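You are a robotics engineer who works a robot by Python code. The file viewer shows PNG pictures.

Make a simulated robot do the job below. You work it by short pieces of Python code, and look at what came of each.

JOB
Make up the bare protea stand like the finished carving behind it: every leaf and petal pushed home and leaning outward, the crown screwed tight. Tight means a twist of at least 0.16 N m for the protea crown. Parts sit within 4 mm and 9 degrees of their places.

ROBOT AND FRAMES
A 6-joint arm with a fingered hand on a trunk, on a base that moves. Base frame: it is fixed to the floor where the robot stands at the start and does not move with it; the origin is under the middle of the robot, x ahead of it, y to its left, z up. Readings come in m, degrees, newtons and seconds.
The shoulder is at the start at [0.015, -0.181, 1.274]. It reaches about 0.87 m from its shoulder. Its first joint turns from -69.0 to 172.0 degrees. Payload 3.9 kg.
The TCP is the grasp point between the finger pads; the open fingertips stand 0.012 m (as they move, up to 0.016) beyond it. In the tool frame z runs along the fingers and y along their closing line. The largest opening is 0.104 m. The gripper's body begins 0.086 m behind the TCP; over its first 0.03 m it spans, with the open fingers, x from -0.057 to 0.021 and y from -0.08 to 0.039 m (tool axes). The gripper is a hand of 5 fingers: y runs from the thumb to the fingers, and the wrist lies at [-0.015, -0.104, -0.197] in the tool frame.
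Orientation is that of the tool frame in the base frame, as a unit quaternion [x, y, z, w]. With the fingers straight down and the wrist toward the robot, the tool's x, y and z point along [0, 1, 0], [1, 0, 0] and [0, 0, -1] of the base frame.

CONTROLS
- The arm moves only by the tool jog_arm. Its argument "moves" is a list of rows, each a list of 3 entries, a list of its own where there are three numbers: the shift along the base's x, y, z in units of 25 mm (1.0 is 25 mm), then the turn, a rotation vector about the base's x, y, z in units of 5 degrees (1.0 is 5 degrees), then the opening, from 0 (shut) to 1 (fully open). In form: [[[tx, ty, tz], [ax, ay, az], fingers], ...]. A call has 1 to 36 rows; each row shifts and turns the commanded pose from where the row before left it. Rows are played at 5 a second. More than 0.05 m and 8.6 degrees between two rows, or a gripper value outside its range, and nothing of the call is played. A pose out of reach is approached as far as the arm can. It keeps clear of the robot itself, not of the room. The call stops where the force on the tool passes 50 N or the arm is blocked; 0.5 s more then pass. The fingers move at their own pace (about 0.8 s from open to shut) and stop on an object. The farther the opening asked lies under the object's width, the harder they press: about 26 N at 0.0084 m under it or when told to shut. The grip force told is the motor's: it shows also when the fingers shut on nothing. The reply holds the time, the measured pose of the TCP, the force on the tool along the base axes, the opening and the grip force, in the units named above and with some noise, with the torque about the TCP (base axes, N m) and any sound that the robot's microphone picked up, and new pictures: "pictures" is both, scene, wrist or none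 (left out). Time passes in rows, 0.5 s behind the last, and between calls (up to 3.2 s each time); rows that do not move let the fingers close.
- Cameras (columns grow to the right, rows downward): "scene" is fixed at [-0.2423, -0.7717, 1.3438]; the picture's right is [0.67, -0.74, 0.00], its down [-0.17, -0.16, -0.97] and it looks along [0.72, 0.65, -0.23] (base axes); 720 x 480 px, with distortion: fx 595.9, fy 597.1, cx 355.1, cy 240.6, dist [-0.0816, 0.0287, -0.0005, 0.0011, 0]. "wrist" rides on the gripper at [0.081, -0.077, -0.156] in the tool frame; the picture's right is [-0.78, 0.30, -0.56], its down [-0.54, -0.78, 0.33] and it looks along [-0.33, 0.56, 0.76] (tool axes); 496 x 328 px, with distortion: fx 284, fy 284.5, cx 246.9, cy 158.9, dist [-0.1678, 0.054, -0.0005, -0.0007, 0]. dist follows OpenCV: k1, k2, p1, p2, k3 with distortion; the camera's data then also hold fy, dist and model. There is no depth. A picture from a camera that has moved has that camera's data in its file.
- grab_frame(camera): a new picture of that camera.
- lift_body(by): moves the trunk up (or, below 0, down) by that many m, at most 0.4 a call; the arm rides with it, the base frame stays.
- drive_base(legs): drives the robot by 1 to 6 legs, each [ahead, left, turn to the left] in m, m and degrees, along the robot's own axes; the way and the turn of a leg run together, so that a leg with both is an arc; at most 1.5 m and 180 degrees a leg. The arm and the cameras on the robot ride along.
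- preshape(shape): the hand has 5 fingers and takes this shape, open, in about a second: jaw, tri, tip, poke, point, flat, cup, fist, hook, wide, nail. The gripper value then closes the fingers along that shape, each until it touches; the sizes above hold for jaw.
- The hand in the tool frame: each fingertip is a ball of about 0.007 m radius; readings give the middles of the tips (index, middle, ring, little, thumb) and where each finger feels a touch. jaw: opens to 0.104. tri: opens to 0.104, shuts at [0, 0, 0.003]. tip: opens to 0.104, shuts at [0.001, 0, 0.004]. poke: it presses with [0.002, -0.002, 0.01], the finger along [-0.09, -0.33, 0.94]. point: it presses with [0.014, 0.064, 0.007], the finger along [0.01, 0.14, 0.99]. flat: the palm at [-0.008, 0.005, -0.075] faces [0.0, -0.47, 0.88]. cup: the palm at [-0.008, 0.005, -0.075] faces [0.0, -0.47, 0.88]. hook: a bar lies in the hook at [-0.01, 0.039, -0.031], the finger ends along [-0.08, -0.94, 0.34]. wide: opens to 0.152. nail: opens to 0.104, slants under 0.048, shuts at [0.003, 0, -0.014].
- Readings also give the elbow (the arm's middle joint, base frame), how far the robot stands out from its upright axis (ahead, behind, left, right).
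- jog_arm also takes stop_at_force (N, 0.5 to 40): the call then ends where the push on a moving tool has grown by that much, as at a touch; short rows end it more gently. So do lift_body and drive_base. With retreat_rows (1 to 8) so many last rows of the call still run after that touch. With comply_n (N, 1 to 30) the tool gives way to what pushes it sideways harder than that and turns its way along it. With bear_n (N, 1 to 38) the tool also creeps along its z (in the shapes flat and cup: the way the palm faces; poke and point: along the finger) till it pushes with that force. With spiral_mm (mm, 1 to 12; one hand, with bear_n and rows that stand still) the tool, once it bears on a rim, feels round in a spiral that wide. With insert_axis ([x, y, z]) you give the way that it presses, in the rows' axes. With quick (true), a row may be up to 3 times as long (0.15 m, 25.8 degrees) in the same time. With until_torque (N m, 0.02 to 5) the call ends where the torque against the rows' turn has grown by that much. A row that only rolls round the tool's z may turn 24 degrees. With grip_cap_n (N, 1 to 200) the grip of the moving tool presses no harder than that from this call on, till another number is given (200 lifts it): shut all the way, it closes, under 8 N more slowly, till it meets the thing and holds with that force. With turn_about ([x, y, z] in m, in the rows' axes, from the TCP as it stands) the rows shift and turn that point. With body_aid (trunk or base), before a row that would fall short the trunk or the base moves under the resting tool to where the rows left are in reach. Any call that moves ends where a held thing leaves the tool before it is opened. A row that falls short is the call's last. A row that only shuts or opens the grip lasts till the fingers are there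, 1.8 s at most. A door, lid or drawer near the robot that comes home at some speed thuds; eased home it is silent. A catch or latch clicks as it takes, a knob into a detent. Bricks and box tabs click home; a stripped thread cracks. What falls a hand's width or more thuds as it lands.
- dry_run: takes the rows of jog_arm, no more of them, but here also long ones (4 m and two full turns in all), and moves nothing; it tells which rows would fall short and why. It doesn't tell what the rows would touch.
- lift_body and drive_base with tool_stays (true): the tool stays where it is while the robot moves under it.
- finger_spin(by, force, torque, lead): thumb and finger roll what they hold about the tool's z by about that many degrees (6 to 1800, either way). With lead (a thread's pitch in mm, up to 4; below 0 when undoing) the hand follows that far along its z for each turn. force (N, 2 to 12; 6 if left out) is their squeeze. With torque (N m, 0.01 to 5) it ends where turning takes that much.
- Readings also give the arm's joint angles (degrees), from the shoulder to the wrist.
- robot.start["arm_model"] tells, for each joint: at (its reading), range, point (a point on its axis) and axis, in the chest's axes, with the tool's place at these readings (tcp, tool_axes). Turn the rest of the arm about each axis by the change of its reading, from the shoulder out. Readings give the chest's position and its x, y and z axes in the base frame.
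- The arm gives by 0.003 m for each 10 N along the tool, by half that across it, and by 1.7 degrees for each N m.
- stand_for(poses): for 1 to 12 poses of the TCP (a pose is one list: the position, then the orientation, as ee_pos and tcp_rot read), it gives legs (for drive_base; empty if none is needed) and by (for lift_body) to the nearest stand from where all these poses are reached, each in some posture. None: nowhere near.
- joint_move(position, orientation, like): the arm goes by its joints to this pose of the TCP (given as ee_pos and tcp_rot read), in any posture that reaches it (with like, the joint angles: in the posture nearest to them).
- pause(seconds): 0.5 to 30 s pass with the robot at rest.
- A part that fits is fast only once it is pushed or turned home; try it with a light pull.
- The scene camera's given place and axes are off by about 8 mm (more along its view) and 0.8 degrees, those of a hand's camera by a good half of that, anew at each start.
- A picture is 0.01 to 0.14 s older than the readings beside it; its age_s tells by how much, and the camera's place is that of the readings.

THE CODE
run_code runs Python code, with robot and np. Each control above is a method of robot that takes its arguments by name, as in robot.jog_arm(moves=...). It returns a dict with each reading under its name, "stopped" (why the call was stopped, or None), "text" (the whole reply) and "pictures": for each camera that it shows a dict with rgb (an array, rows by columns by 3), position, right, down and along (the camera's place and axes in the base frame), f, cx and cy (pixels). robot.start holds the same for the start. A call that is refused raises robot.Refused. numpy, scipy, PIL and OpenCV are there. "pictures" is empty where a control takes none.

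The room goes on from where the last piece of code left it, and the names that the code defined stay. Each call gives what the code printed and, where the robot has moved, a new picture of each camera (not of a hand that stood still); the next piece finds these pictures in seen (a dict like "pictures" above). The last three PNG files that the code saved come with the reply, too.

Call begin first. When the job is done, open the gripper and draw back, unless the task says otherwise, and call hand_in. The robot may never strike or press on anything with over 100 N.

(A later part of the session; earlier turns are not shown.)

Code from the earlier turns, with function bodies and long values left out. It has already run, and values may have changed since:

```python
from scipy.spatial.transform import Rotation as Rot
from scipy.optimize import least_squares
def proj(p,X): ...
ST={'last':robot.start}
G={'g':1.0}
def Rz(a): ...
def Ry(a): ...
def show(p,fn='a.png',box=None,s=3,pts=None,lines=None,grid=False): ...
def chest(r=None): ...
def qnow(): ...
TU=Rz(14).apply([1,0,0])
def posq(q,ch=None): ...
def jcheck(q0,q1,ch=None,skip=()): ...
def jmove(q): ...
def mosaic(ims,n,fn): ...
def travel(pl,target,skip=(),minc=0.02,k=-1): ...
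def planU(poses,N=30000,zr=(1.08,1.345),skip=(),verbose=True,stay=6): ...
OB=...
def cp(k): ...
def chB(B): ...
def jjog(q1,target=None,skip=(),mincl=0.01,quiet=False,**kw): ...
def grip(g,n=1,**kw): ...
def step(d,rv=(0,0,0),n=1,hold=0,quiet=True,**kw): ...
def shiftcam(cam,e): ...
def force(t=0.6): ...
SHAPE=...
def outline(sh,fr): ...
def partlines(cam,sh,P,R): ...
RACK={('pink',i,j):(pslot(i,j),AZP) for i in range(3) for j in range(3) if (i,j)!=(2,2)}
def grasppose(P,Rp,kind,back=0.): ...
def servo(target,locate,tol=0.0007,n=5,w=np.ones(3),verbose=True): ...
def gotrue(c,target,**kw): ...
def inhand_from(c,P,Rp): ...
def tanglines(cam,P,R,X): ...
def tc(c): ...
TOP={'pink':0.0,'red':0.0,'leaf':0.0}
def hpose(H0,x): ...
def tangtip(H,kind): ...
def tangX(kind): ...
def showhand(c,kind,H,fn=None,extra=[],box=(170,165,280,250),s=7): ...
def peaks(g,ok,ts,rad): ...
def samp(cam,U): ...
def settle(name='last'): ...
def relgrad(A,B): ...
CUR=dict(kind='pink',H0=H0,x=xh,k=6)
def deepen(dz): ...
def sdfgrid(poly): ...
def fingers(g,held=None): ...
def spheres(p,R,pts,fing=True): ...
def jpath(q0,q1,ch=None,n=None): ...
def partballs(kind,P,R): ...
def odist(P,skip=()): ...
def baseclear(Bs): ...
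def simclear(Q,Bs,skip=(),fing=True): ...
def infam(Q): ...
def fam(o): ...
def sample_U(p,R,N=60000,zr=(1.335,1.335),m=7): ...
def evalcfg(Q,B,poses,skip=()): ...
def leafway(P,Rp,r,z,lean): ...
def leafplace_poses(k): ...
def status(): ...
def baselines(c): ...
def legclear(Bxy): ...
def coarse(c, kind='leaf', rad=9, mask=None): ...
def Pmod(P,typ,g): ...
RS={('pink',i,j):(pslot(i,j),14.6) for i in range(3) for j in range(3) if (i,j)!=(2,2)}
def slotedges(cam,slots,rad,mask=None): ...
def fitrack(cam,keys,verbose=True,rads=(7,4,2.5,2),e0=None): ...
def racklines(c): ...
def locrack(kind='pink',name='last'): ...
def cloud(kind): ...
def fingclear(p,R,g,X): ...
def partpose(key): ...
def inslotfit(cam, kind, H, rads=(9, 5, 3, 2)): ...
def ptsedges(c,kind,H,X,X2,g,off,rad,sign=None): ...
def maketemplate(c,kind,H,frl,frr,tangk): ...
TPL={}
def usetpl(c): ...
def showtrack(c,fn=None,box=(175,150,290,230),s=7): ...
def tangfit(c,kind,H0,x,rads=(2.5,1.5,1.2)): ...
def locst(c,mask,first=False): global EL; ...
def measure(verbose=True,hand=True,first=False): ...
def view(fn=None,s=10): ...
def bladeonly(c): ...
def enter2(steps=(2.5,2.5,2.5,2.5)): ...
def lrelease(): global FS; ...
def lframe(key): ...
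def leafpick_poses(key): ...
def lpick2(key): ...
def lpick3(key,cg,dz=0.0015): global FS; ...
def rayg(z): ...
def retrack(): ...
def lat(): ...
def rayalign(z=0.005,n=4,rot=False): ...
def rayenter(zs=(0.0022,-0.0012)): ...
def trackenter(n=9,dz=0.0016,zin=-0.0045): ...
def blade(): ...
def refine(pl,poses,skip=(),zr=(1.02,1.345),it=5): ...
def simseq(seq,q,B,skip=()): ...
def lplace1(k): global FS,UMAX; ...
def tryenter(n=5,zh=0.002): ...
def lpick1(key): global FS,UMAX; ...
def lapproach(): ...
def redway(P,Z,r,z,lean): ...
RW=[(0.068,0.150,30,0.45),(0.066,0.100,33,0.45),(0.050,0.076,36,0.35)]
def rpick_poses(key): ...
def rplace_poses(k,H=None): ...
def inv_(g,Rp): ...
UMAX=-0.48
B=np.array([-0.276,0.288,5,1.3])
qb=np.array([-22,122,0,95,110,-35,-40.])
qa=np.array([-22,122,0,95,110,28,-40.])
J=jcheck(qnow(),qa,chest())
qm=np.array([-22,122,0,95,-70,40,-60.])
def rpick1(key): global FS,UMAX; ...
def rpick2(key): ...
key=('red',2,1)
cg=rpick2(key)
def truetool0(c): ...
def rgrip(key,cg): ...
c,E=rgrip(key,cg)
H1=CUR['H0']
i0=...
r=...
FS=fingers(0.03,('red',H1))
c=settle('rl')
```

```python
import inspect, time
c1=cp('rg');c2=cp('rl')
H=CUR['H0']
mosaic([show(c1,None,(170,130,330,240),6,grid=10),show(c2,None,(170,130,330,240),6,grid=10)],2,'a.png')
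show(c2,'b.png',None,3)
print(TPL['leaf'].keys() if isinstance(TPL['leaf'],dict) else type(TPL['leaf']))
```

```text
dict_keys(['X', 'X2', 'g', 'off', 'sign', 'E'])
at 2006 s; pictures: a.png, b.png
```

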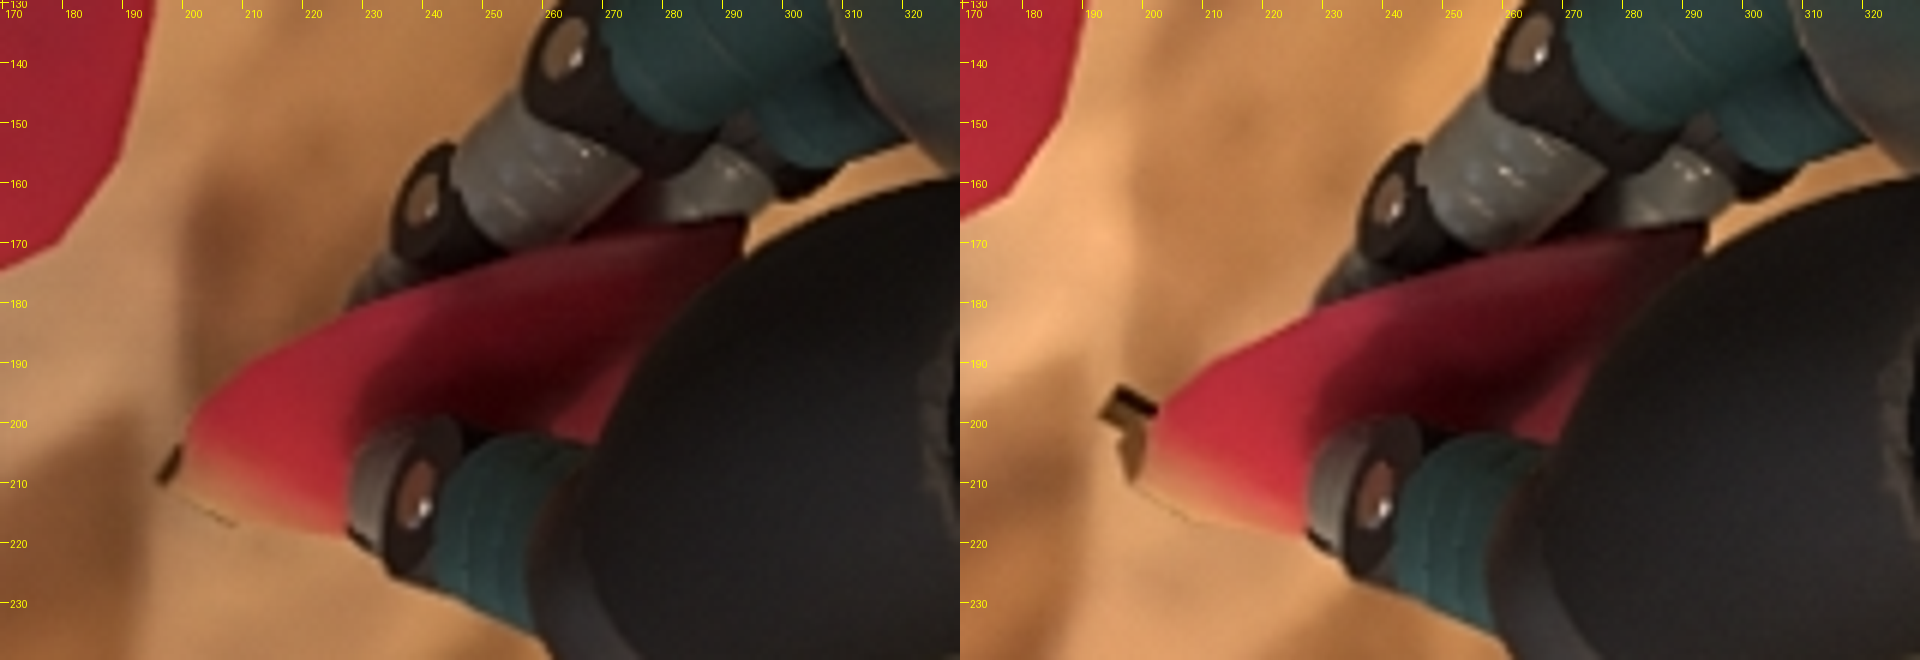

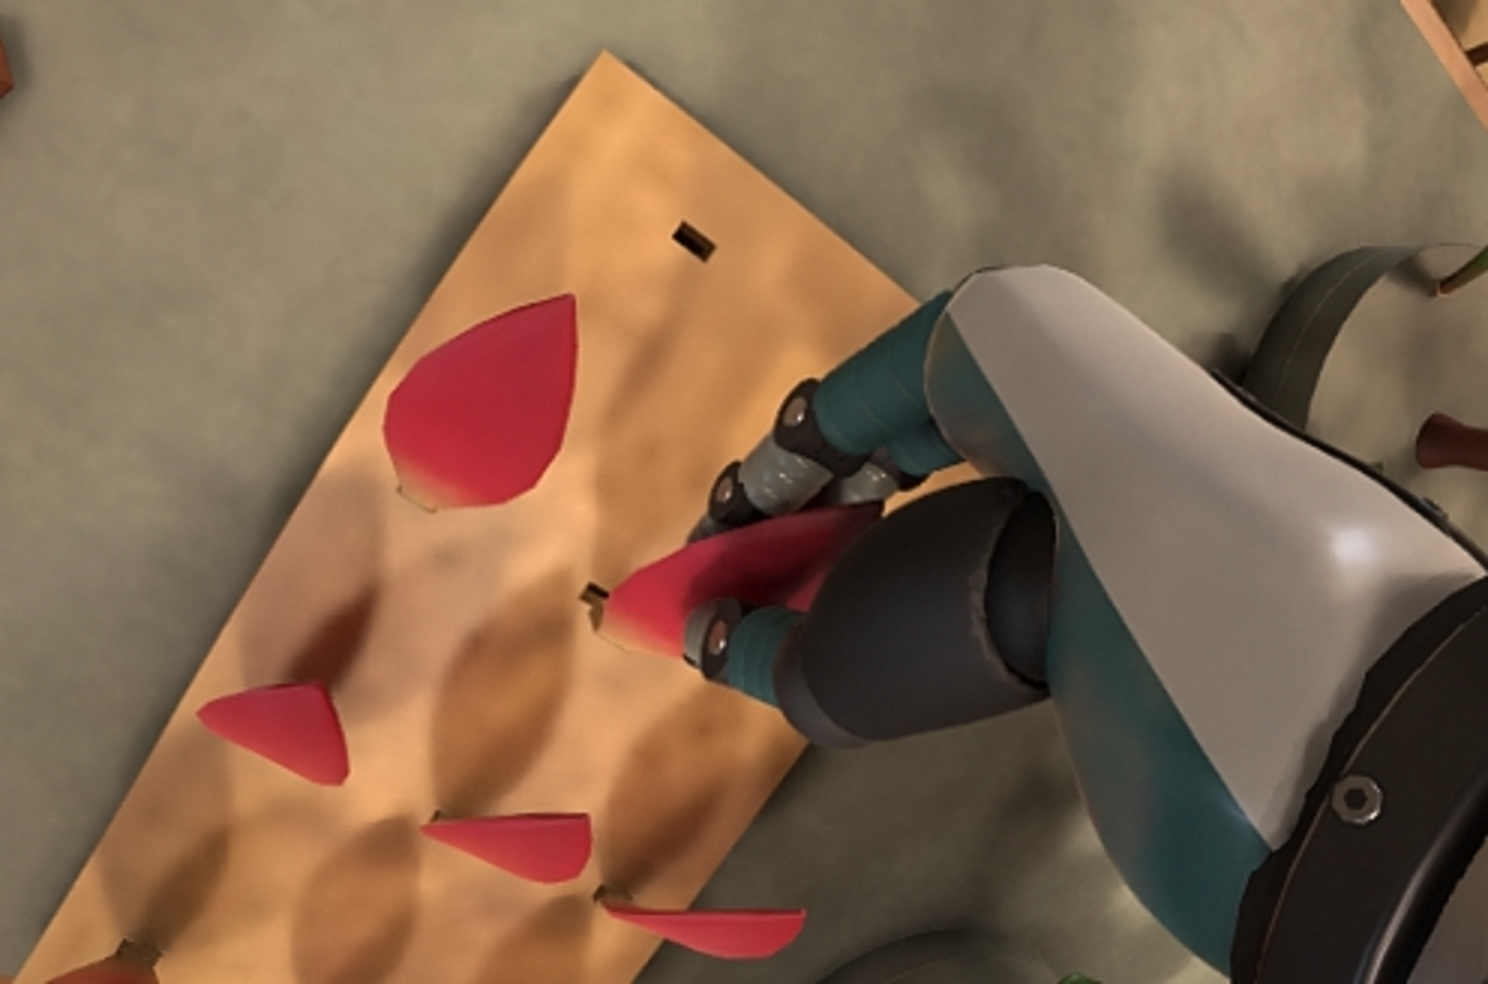

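```python
S_,az_=RS[('red',2,1)]
print(S_,az_)
P=S_+Rz(az_).apply(np.r_[SHAPE['red']['off'],0]); Rp=Rz(az_)*Ry(2)
print([ (k,v[0].round(4),round(v[1],1)) for k,v in RACK.items()])
c0=truetool0(cg);Q=Rot.from_rotvec(cg['e'][3:]);X=P+Rp.apply([0.01,0,0.02]);c0=shiftcam(c0,np.r_[(X-cg['position'])-Q.inv().apply(X-cg['position']),0,0,0])
Hn=inhand_from(c0,S_,Rp)
print(Hn[0]*1000,Hn[1].as_rotvec(degrees=True), tangtip(Hn,'red')*1000)
print(CUR['H0'][0]*1000,CUR['H0'][1].as_rotvec(degrees=True),tangtip(CUR['H0'],'red')*1000)
print('cam in part frame',Hn[1].inv().apply(tc(c1)['position']-Hn[0]))
b=(180,150,310,230)
mosaic([showhand(cg,'red',Hn,box=b,s=7),showhand(c1,'red',Hn,box=b,s=7),showhand(c2,'red',Hn,box=b,s=7),showhand(c2,'red',CUR['H0'],box=b,s=7)],2,'a.png')
```

```text
[0.6271 0.5149 0.8265] 12.3
[(('red', 0, 0), array([0.4295, 0.5387, 0.8265]), 12.3), (('red', 0, 1), array([0.4434, 0.4748, 0.8265]), 12.3), (('red', 0, 2), array([0.4573, 0.4109, 0.8265]), 12.3), (('red', 1, 0), array([0.5213, 0.5588, 0.8265]), 12.3), (('red', 1, 1), array([0.5353, 0.4949, 0.8265]), 12.3), (('red', 1, 2), array([0.5492, 0.431 , 0.8265]), 12.3), (('red', 2, 0), array([0.6132, 0.5788, 0.8265]), 12.3)]
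[-0.5938  4.5531 67.6401] [107.4298 107.1545 -33.1641] [-0.6916 13.5025 80.5393]
[-0.0022  6.1847 66.6432] [111.7045 106.9078 -32.2041] [ 0.3686 14.5308 79.9359]
cam in part frame [0.0548 0.0746 0.2306]
at 2006 s; pictures: a.png
```

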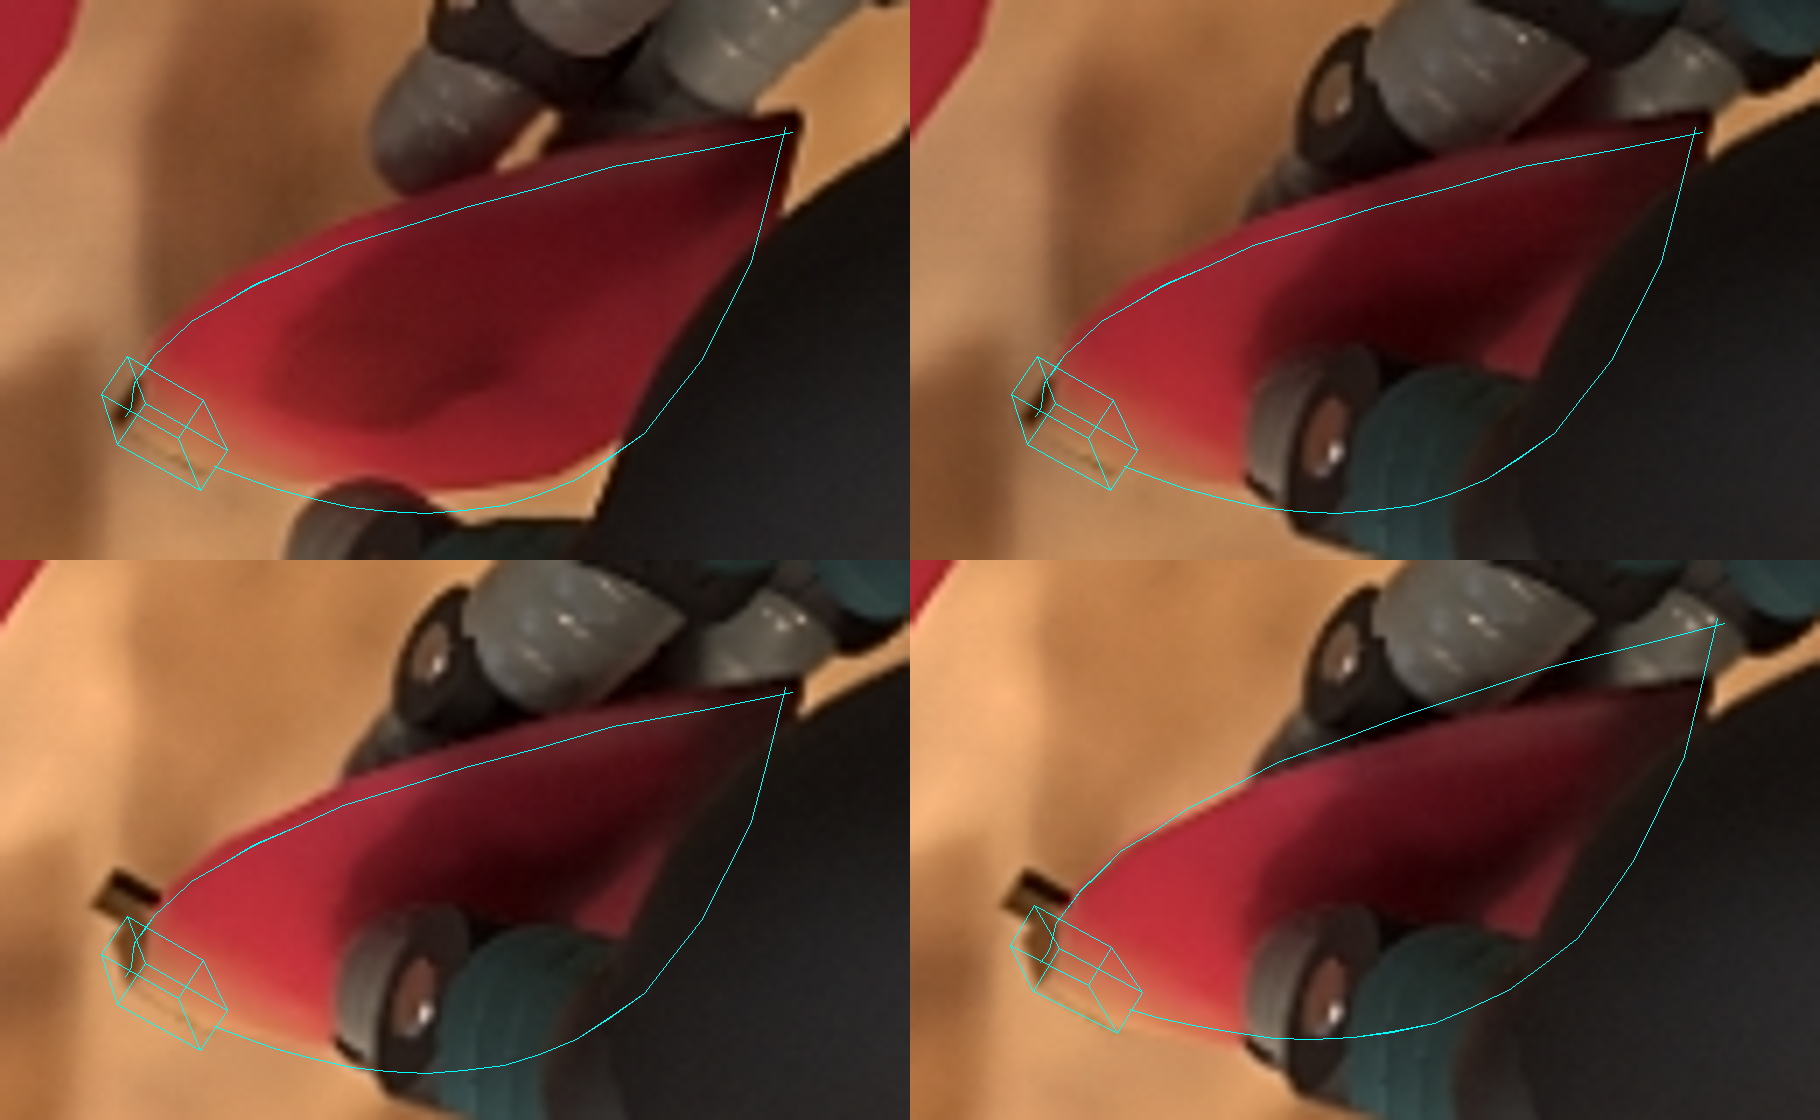

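```python
Hn=inhand_from(c0,P,Rp);CUR['H0']=Hn;FS=fingers(0.03,('red',Hn))
r=step([0,0,0.10],n=8,stop_at_force=4);print(r['stopped']);c3=settle('rh');status()
b=(180,180,240,230)
mosaic([show(c3,None,b,15,grid=5),showhand(c3,'red',Hn,box=b,s=15)],2,'a.png');show(c3,'b.png',None,3)
```

```text
None
base [ 0.024  0.358 61.9    1.153] uv [-0.479  0.254] baseclear 0.094 arm clear 0.072 q [ -20.  122.    0.   69.  -51.   75. -148.] tcp [0.6623 0.525  1.0107] fam True
at 2011 s; pictures: scene, wrist, a.png, b.png
```

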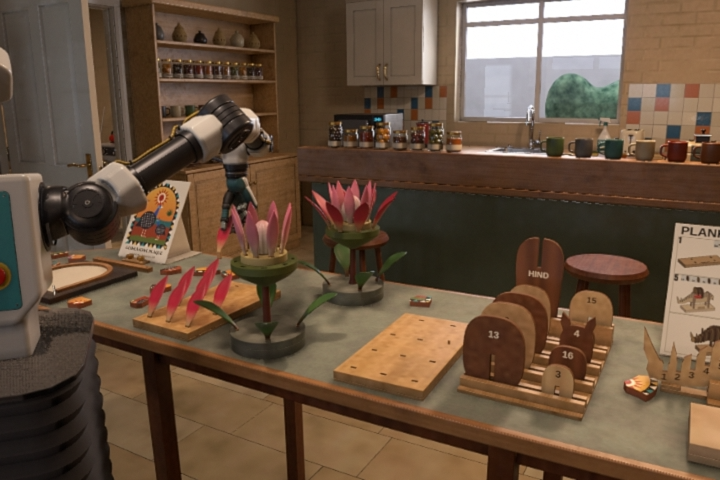

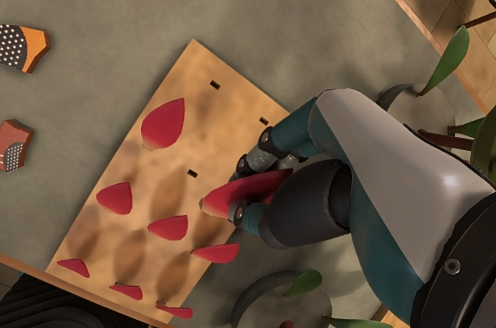

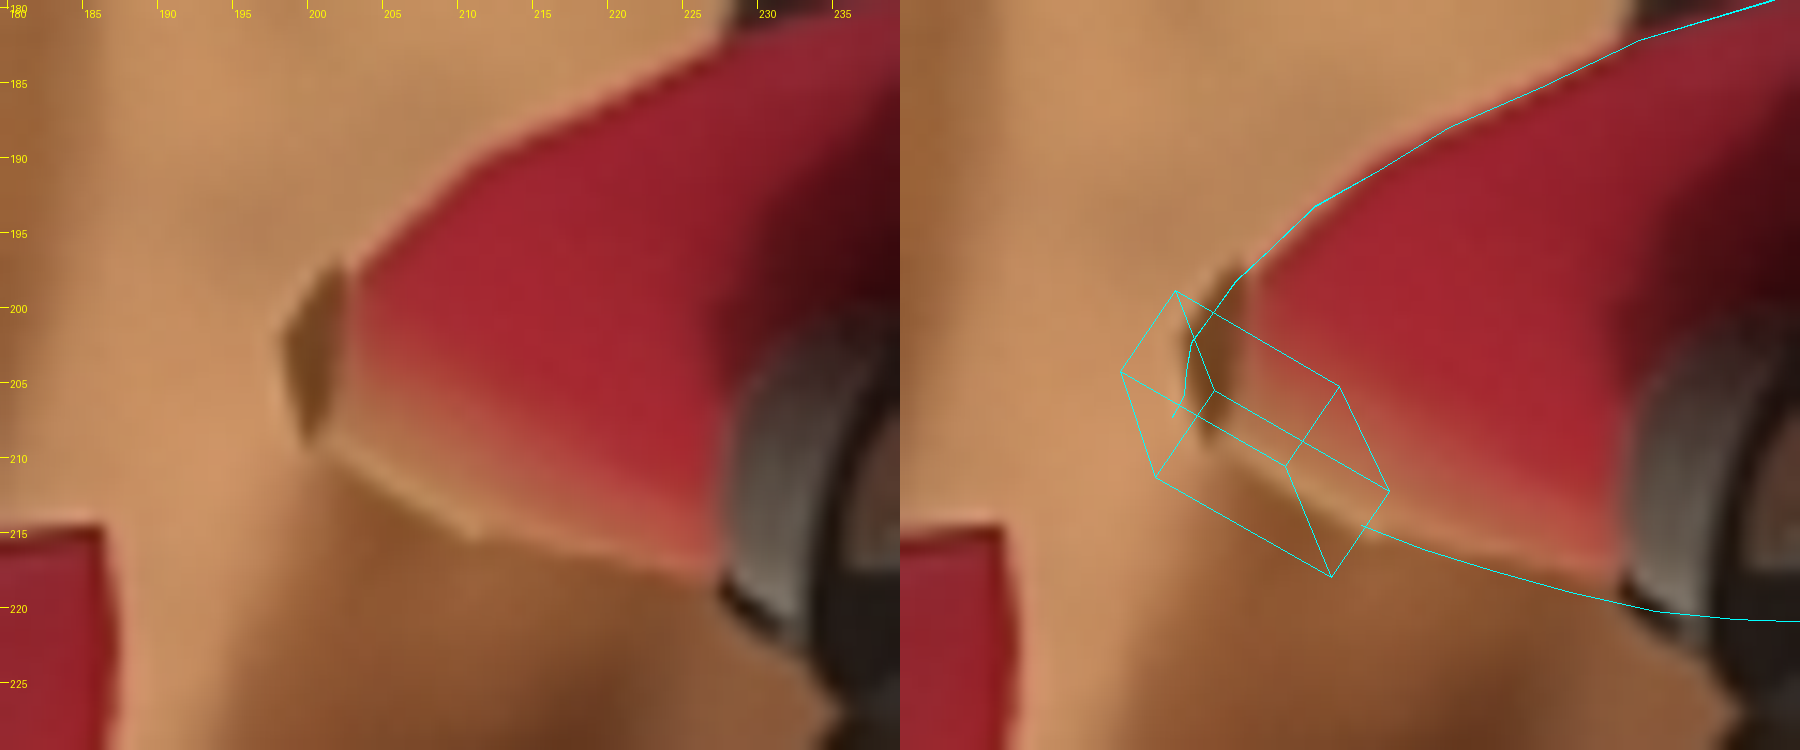

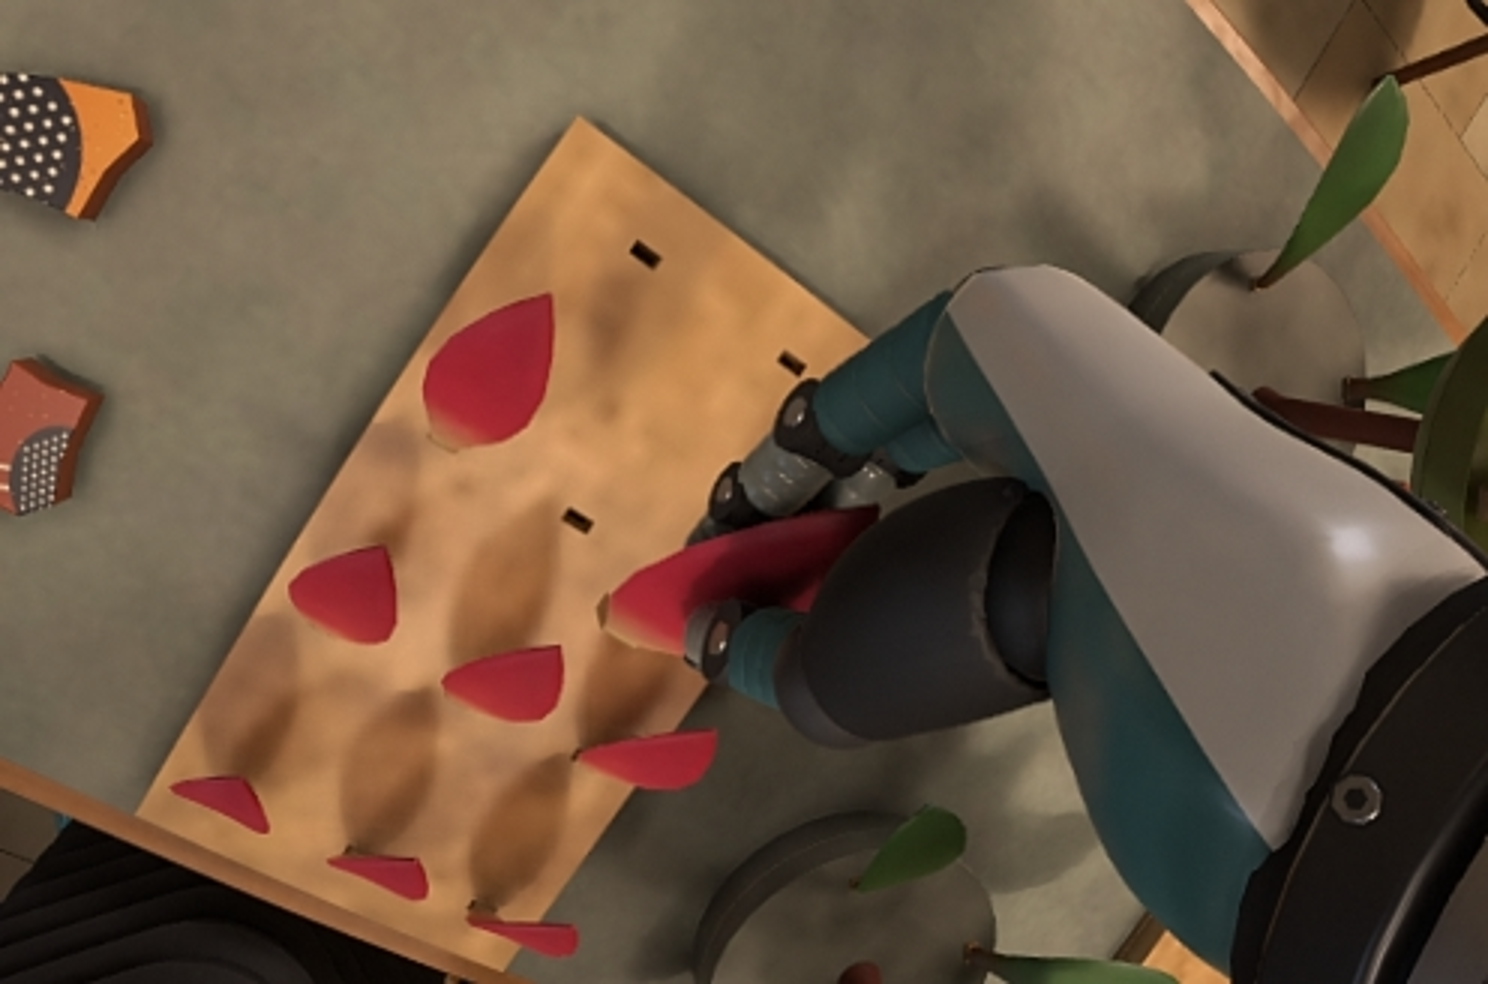

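```python
b=(278,155,308,180);b2=(188,192,218,222)
mosaic([showhand(c,'red',Hn,box=b,s=15) for c in (cg,c1,c2,c3)]+[show(c,None,b,15,grid=5) for c in (cg,c1,c2,c3)],4,'a.png')
mosaic([showhand(c,'red',Hn,box=b2,s=15) for c in (cg,c1,c2,c3)]+[show(c,None,b2,15,grid=5) for c in (cg,c1,c2,c3)],4,'b.png')
O=outline(SHAPE['red'],np.array([1.0])).mean((0,1))[0];print(O,proj(tc(c1),Hn[0]+Hn[1].apply(O)))
```

```text
[0.0673 0.     0.0887] [292.7303 165.4457]
at 2011 s; pictures: a.png, b.png
```

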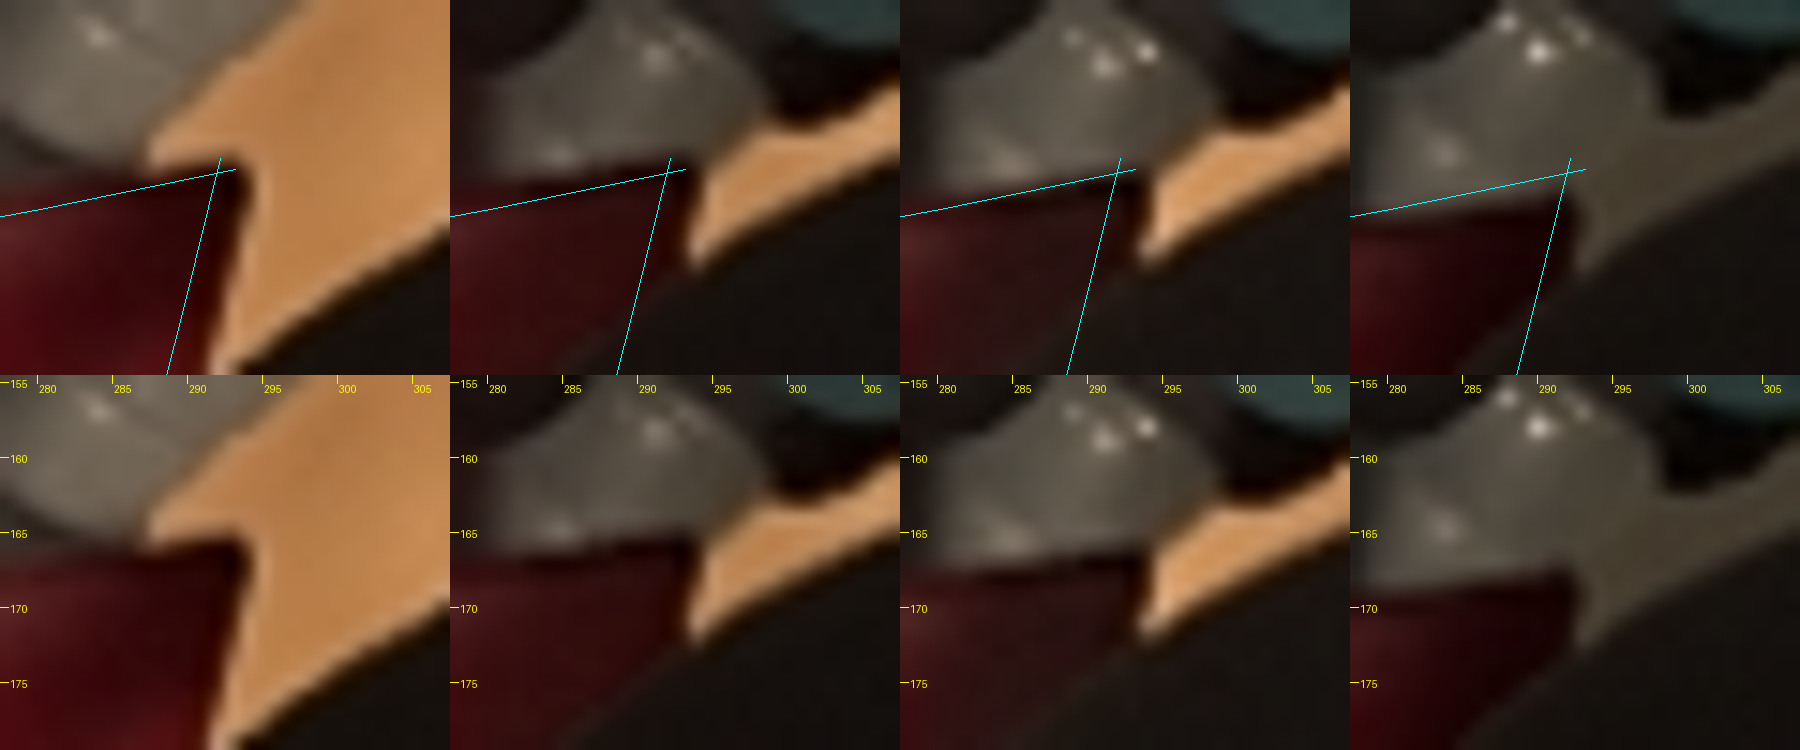

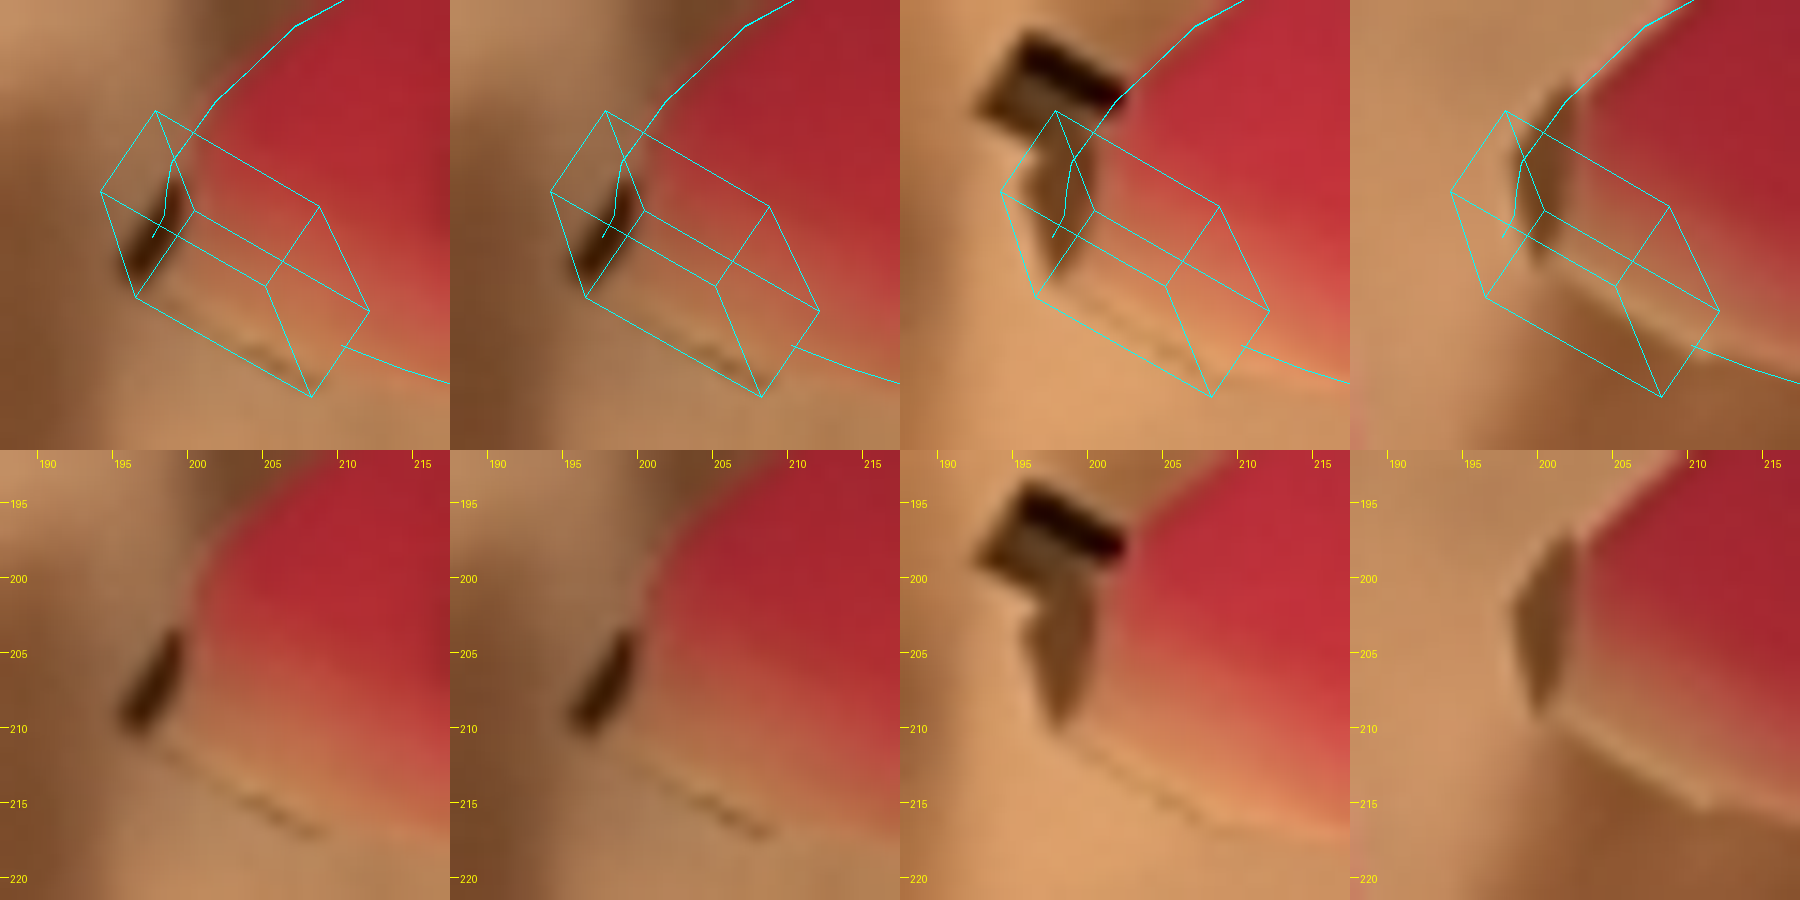

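```python
TX=tangX('red');tipX=outline(SHAPE['red'],np.array([1.0])).mean((0,1))[0]
U=proj(tc(c3),Hn[0]+Hn[1].apply(TX));print(TX*1000,U.round(1))
obs={6:(202.0,196.3),5:(197.8,202.0),1:(199.8,209.8),0:(211.2,216.0)}
def f(x):
    H=hpose(Hn,x);U=proj(tc(c3),H[0]+H[1].apply(np.r_[TX,tipX[None]]))
    return np.r_[np.concatenate([(U[i]-obs[i])/0.4 for i in obs]),(U[8]-[291.5,167.6])/0.5,x/np.array([4,4,2,.8,.6,.5])]
s=least_squares(f,np.zeros(6));print(s.x.round(2),s.fun.round(1));H3=hpose(Hn,s.x);print(tangtip(H3,'red')*1000,(Hn[1].inv()*H3[1]).as_rotvec(degrees=True))
mosaic([showhand(c3,'red',H3,box=(188,188,228,222),s=22),showhand(c3,'red',H3,box=(190,150,300,230),s=9)],2,'a.png')
```

```text
[[ -3.   -6.    2.8]
 [ -3.    6.    2.8]
 [  3.    6.    2.8]
 [  3.   -6.    2.8]
 [ -3.   -6.  -15.7]
 [ -3.    6.  -15.7]
 [  3.    6.  -15.7]
 [  3.   -6.  -15.7]] [[208.3 218. ]
 [196.6 211.4]
 [200.5 205.6]
 [212.2 212.3]
 [205.2 210.7]
 [194.2 204.3]
 [197.9 198.9]
 [208.8 205.3]]
[-2.64 -1.34  0.23 -0.32 -0.   -0.09] [-0.9  0.8  0.6 -0.  -0.3 -1.   0.5  0.1 -0.1  0.1 -0.7 -0.3  0.1 -0.4 -0.  -0.2]
[-2.0897 18.0421 78.8826] [-1.2393 -2.6404  0.5596]
at 2011 s; pictures: a.png
```

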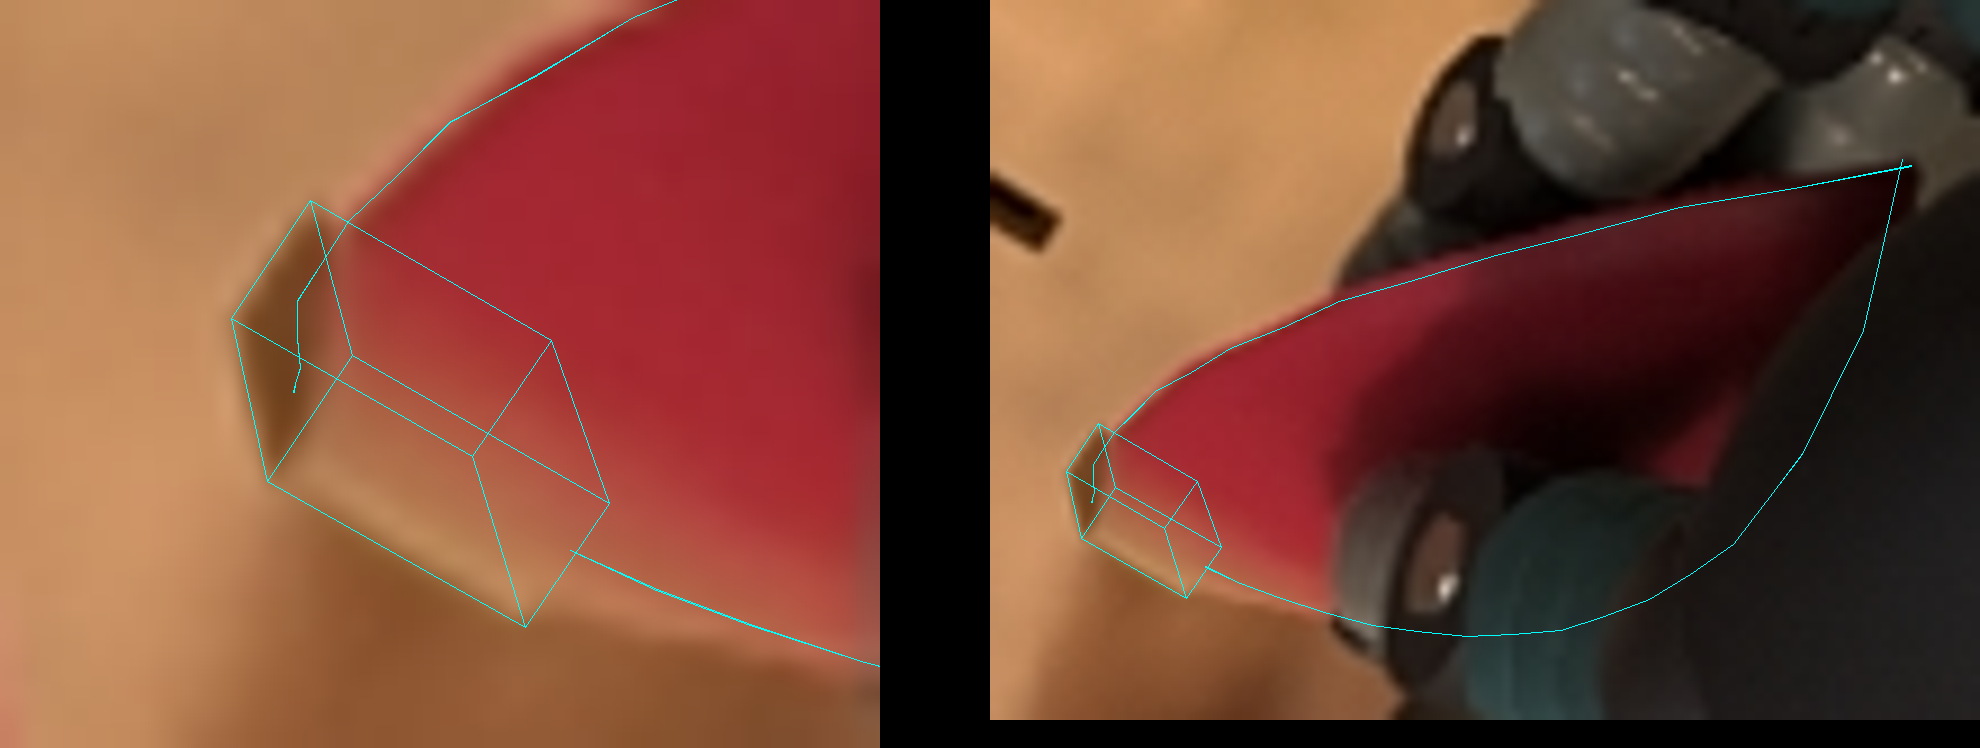

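```python
def chroma2(A):
    a=np.log(A+6);return np.stack([1.3*(a[...,0]-a[...,1]),a[...,2]-a[...,1],0.6*a.mean(-1)],-1)
def redpts():
    sh=SHAPE['red'];X=[];X2=[];g=[]
    for sd,fr,gg in((1,np.linspace(0.17,0.43,10),1),(1,np.linspace(0.50,0.96,10),2),(0,np.linspace(0.04,0.2,6),0),(0,np.linspace(0.955,0.98,2),5),(1,np.linspace(0.05,0.12,3),4)):
        X+=list(outline(sh,fr).mean(1)[sd]);X2+=list(outline(sh,fr+0.01).mean(1)[sd]);g+=[gg]*len(fr)
    TX=tangX('red')
    for a,b,us in((5,6,np.linspace(.2,.75,4)),(5,1,np.linspace(.15,.8,5)),(1,0,np.linspace(.15,.85,6))):
        for u in us: X.append(TX[a]+(TX[b]-TX[a])*u);X2.append(TX[a]+(TX[b]-TX[a])*(u+.05));g.append(3 if a==5 else 6)
    return np.array(X),np.array(X2),np.array(g)
def redgeo(c,H,T):
    cam=tc(c);Rm=H[1].as_matrix();U=proj(cam,T['X']@Rm.T+H[0]);D=proj(cam,T['X2']@Rm.T+H[0])-U;D/=np.linalg.norm(D,axis=1)[:,None];N=np.c_[D[:,1],-D[:,0]]*T['sign'][:,None]
    return U,N
def rededges(c,H,T,rad):
    U,N=redgeo(c,H,T);ts=np.arange(-rad,rad+.01,0.25);S=(U+T['off'][:,None]*N)[:,None]+ts[None,:,None]*N[:,None];n_=N[:,None]
    gr=np.linalg.norm(chroma2(samp(c,S-0.55*n_))-chroma2(samp(c,S+0.55*n_)),axis=2);A=chroma2(samp(c,S-1.3*n_));B=chroma2(samp(c,S+1.3*n_));ok=gr>0.06
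    if 'col' in T:
        dA=np.abs(A-T['col'][:,None]);g=T['g'][:,None];D=A-B
        ok&=np.where(np.isin(g,(1,2,5)),(D[...,0]>0.12)&(A[...,0]>0.55),np.where(g==4,D[...,2]>0.03,(dA[...,0]<0.4)&(dA[...,1]<0.4)))
    t,sc=peaks(gr,ok,ts,rad);E=U+(T['off']+t)[:,None]*N
    return E,N,T['off']+t,sc>0
X,X2,g=redpts();T=dict(X=X,X2=X2,g=g,sign=np.ones(len(g)),off=np.zeros(len(g)))
U,N=redgeo(c3,H3,T);ctr=np.where((g==3)[:,None],[200.5,203],np.where((g==6)[:,None],[207,207],np.where((g==4)[:,None],[210,203],np.where((g==5)[:,None],[285,172],[230,200]))))
T['sign']=np.sign(((U-ctr)*N).sum(1));T['off'][g==4]=-1.2;T['off'][g==0]=1.3;T['off'][g==5]=1.5
E,N,off,ok=rededges(c3,H3,T,2.5)
for gg in np.unique(g): print(gg,off[g==gg].round(1),ok[g==gg]*1)
show(c3,'a.png',(190,158,300,225),16,pts=E[ok],lines=[[e,e+n] for e,n in zip(E,N)])
```

```text
0 [2.2 1.9 1.3 1.  0.7 1.1] [1 1 1 1 1 1]
1 [-1.  -1.1  1.7  1.8  1.7 -0.9 -0.3 -0.3 -0.3 -0.5] [1 1 1 1 1 1 1 1 1 1]
2 [ 0.3 -0.1  0.1  0.3  2.2 -2.1  1.7  1.6 -2.4  0.3] [1 1 1 1 1 0 1 1 0 1]
3 [-0.3 -0.3 -0.3 -0.3 -0.4 -0.2 -0.2 -0.4 -0.2] [1 1 1 1 1 1 1 1 1]
4 [-0.5 -0.4 -0.3] [1 1 1]
5 [2.2 1.9] [1 1]
6 [-0.6 -0.3 -0.2 -0.1 -0.1 -0.2] [1 1 1 1 1 1]
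at 2011 s; pictures: a.png
```

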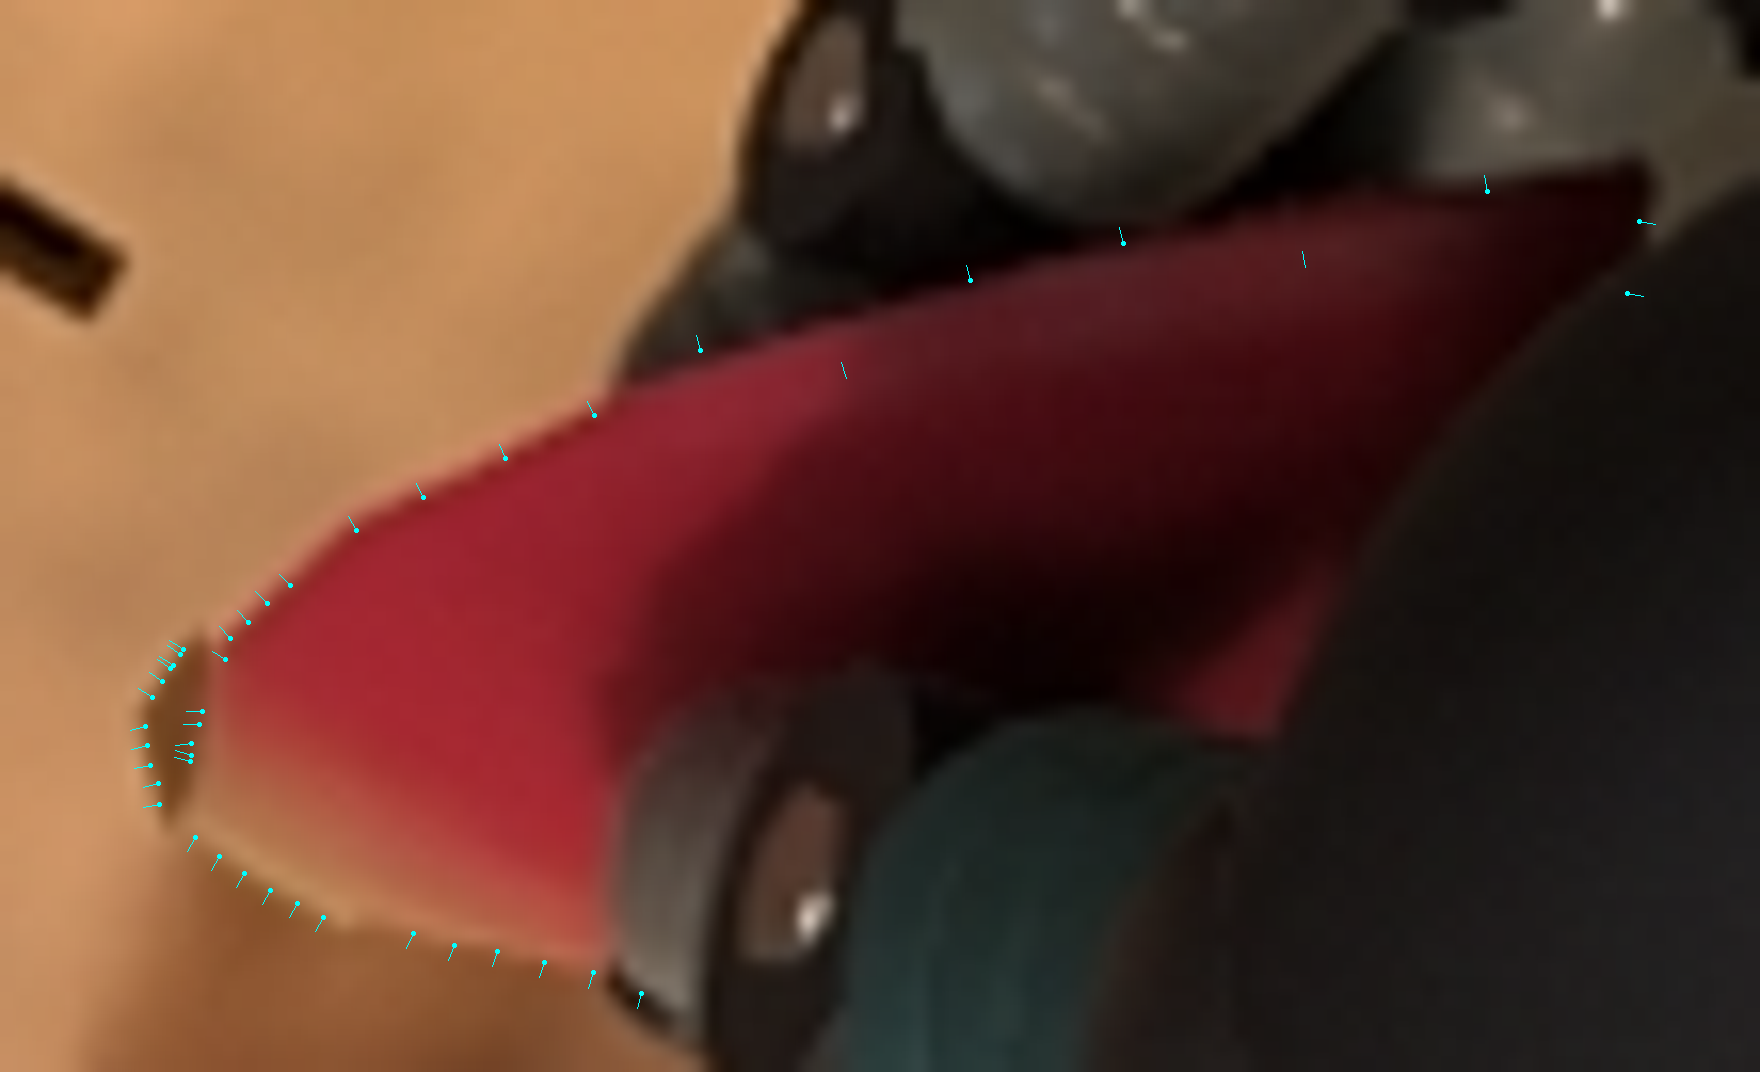

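```python
def redpts():
    sh=SHAPE['red'];X=[];X2=[];g=[]
    for sd,fr,gg in((1,np.linspace(0.335,0.65,12),1),(1,np.r_[0.69,0.72,0.75,0.945,0.958,0.97,0.982],2),(0,np.linspace(0.035,0.16,6),0),(0,np.array([0.982,0.988]),5),(1,np.linspace(0.05,0.22,4),4)):
        X+=list(outline(sh,fr).mean(1)[sd]);X2+=list(outline(sh,fr+0.01).mean(1)[sd]);g+=[gg]*len(fr)
    TX=tangX('red')
    for a,b,us in((5,6,np.linspace(.2,.75,4)),(5,1,np.linspace(.15,.8,5)),(1,0,np.linspace(.15,.85,6))):
        for u in us: X.append(TX[a]+(TX[b]-TX[a])*u);X2.append(TX[a]+(TX[b]-TX[a])*(u+.05));g.append(3 if a==5 else 6)
    return np.array(X),np.array(X2),np.array(g)
def rededges(c,H,T,rad):
    U,N=redgeo(c,H,T);ts=np.arange(-rad,rad+.01,0.25);S=(U+T['off'][:,None]*N)[:,None]+ts[None,:,None]*N[:,None];n_=N[:,None]
    gr=relgrad(samp(c,S-0.5*n_),samp(c,S+0.5*n_));A=chroma2(samp(c,S-1.4*n_));B=chroma2(samp(c,S+1.4*n_));ok=gr>4
    if 'col' in T:
        dA=np.abs(A-T['col'][:,None]);g=T['g'][:,None];D=A-B
        ok&=np.where(np.isin(g,(1,2,5)),(D[...,0]>0.15)&(A[...,0]>0.6),np.where(g==4,(D[...,2]>0.03)&(B[...,0]>0.35),(dA[...,0]<0.33)&(dA[...,1]<0.4)))
    t,sc=peaks(gr,ok,ts,rad);E=U+(T['off']+t)[:,None]*N
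    return E,N,T['off']+t,sc>0
X,X2,g=redpts();T=dict(X=X,X2=X2,g=g,sign=np.ones(len(g)),off=np.zeros(len(g)))
U,N=redgeo(c3,H3,T);ctr=np.where((g==3)[:,None],[200.5,203],np.where((g==6)[:,None],[207,207],np.where((g==4)[:,None],[210,203],np.where((g==5)[:,None],[285,172],[230,200]))))
T['sign']=np.sign(((U-ctr)*N).sum(1));T['off'][g==4]=-1.2;T['off'][g==0]=1.3;T['off'][g==5]=1.5
E,N,off,ok=rededges(c3,H3,T,2.)
for gg in np.unique(g): print(gg,off[g==gg].round(1),ok[g==gg]*1)
show(c3,'a.png',(190,158,300,225),16,pts=E[ok],lines=[[e,e+n] for e,n in zip(E,N)])
T['off']=np.where(np.isin(g,(3,6)),0,off);T['col']=chroma2(samp(c3,(E-1.4*N)[:,None]))[:,0];print(T['col'].round(2).T)
```

```text
0 [2.2 2.  1.5 1.2 0.9 0.7] [1 1 1 1 1 1]
1 [-0.1  0.1 -0.   0.  -0.1  0.6  0.8  0.6  0.4  0.5  0.7  0.8] [1 1 1 1 1 1 1 1 1 1 1 1]
2 [1.2 1.4 1.5 1.4 1.2 1.  0.9] [1 1 1 1 1 1 1]
3 [-0.2 -0.1 -0.1 -0.1 -0.2 -0.   0.1 -0.1 -0. ] [1 1 1 1 1 1 1 1 1]
4 [-0.9 -0.8 -1.3 -1.4] [1 1 1 1]
5 [2.3 2.4] [1 1]
6 [-0.7 -0.4 -0.3 -0.3 -0.3 -0.3] [1 1 1 1 1 1]
[[ 1.29  1.47  1.57  1.56  1.61  1.63  1.7   1.67  1.67  1.75  1.71  1.7   1.44  1.4   1.31  1.15  1.23  1.12  1.77  0.61  0.62  0.67  0.73  0.8   0.78  1.39
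   1.43  0.63  0.73  0.9   0.9   0.62  0.66  0.73  0.76  0.62  0.62  0.64  0.65  0.58  0.44  0.44  0.44  0.43  0.43  0.45]
 [-0.13 -0.05  0.02  0.02  0.06  0.06  0.11  0.1   0.1   0.12  0.14  0.11  0.19  0.19  0.15 -0.04 -0.05 -0.12 -0.13 -0.34 -0.34 -0.31 -0.3  -0.26 -0.2  -0.28
  -0.39 -0.33 -0.29 -0.24 -0.22 -0.62 -0.59 -0.59 -0.52 -0.64 -0.66 -0.68 -0.7  -0.55 -0.37 -0.37 -0.39 -0.39 -0.38 -0.38]
 [ 2.62  2.57  2.55  2.55  2.55  2.54  2.52  2.53  2.53  2.49  2.5   2.47  2.57  2.56  2.54  2.04  1.87  1.83  1.48  2.9   2.89  2.87  2.85  2.84  2.83  1.55
   1.45  2.84  2.82  2.76  2.76  2.57  2.56  2.55  2.61  2.56  2.55  2.54  2.54  2.68  2.92  2.94  2.94  2.94  2.95  2.95]]
at 2011 s; pictures: a.png
```

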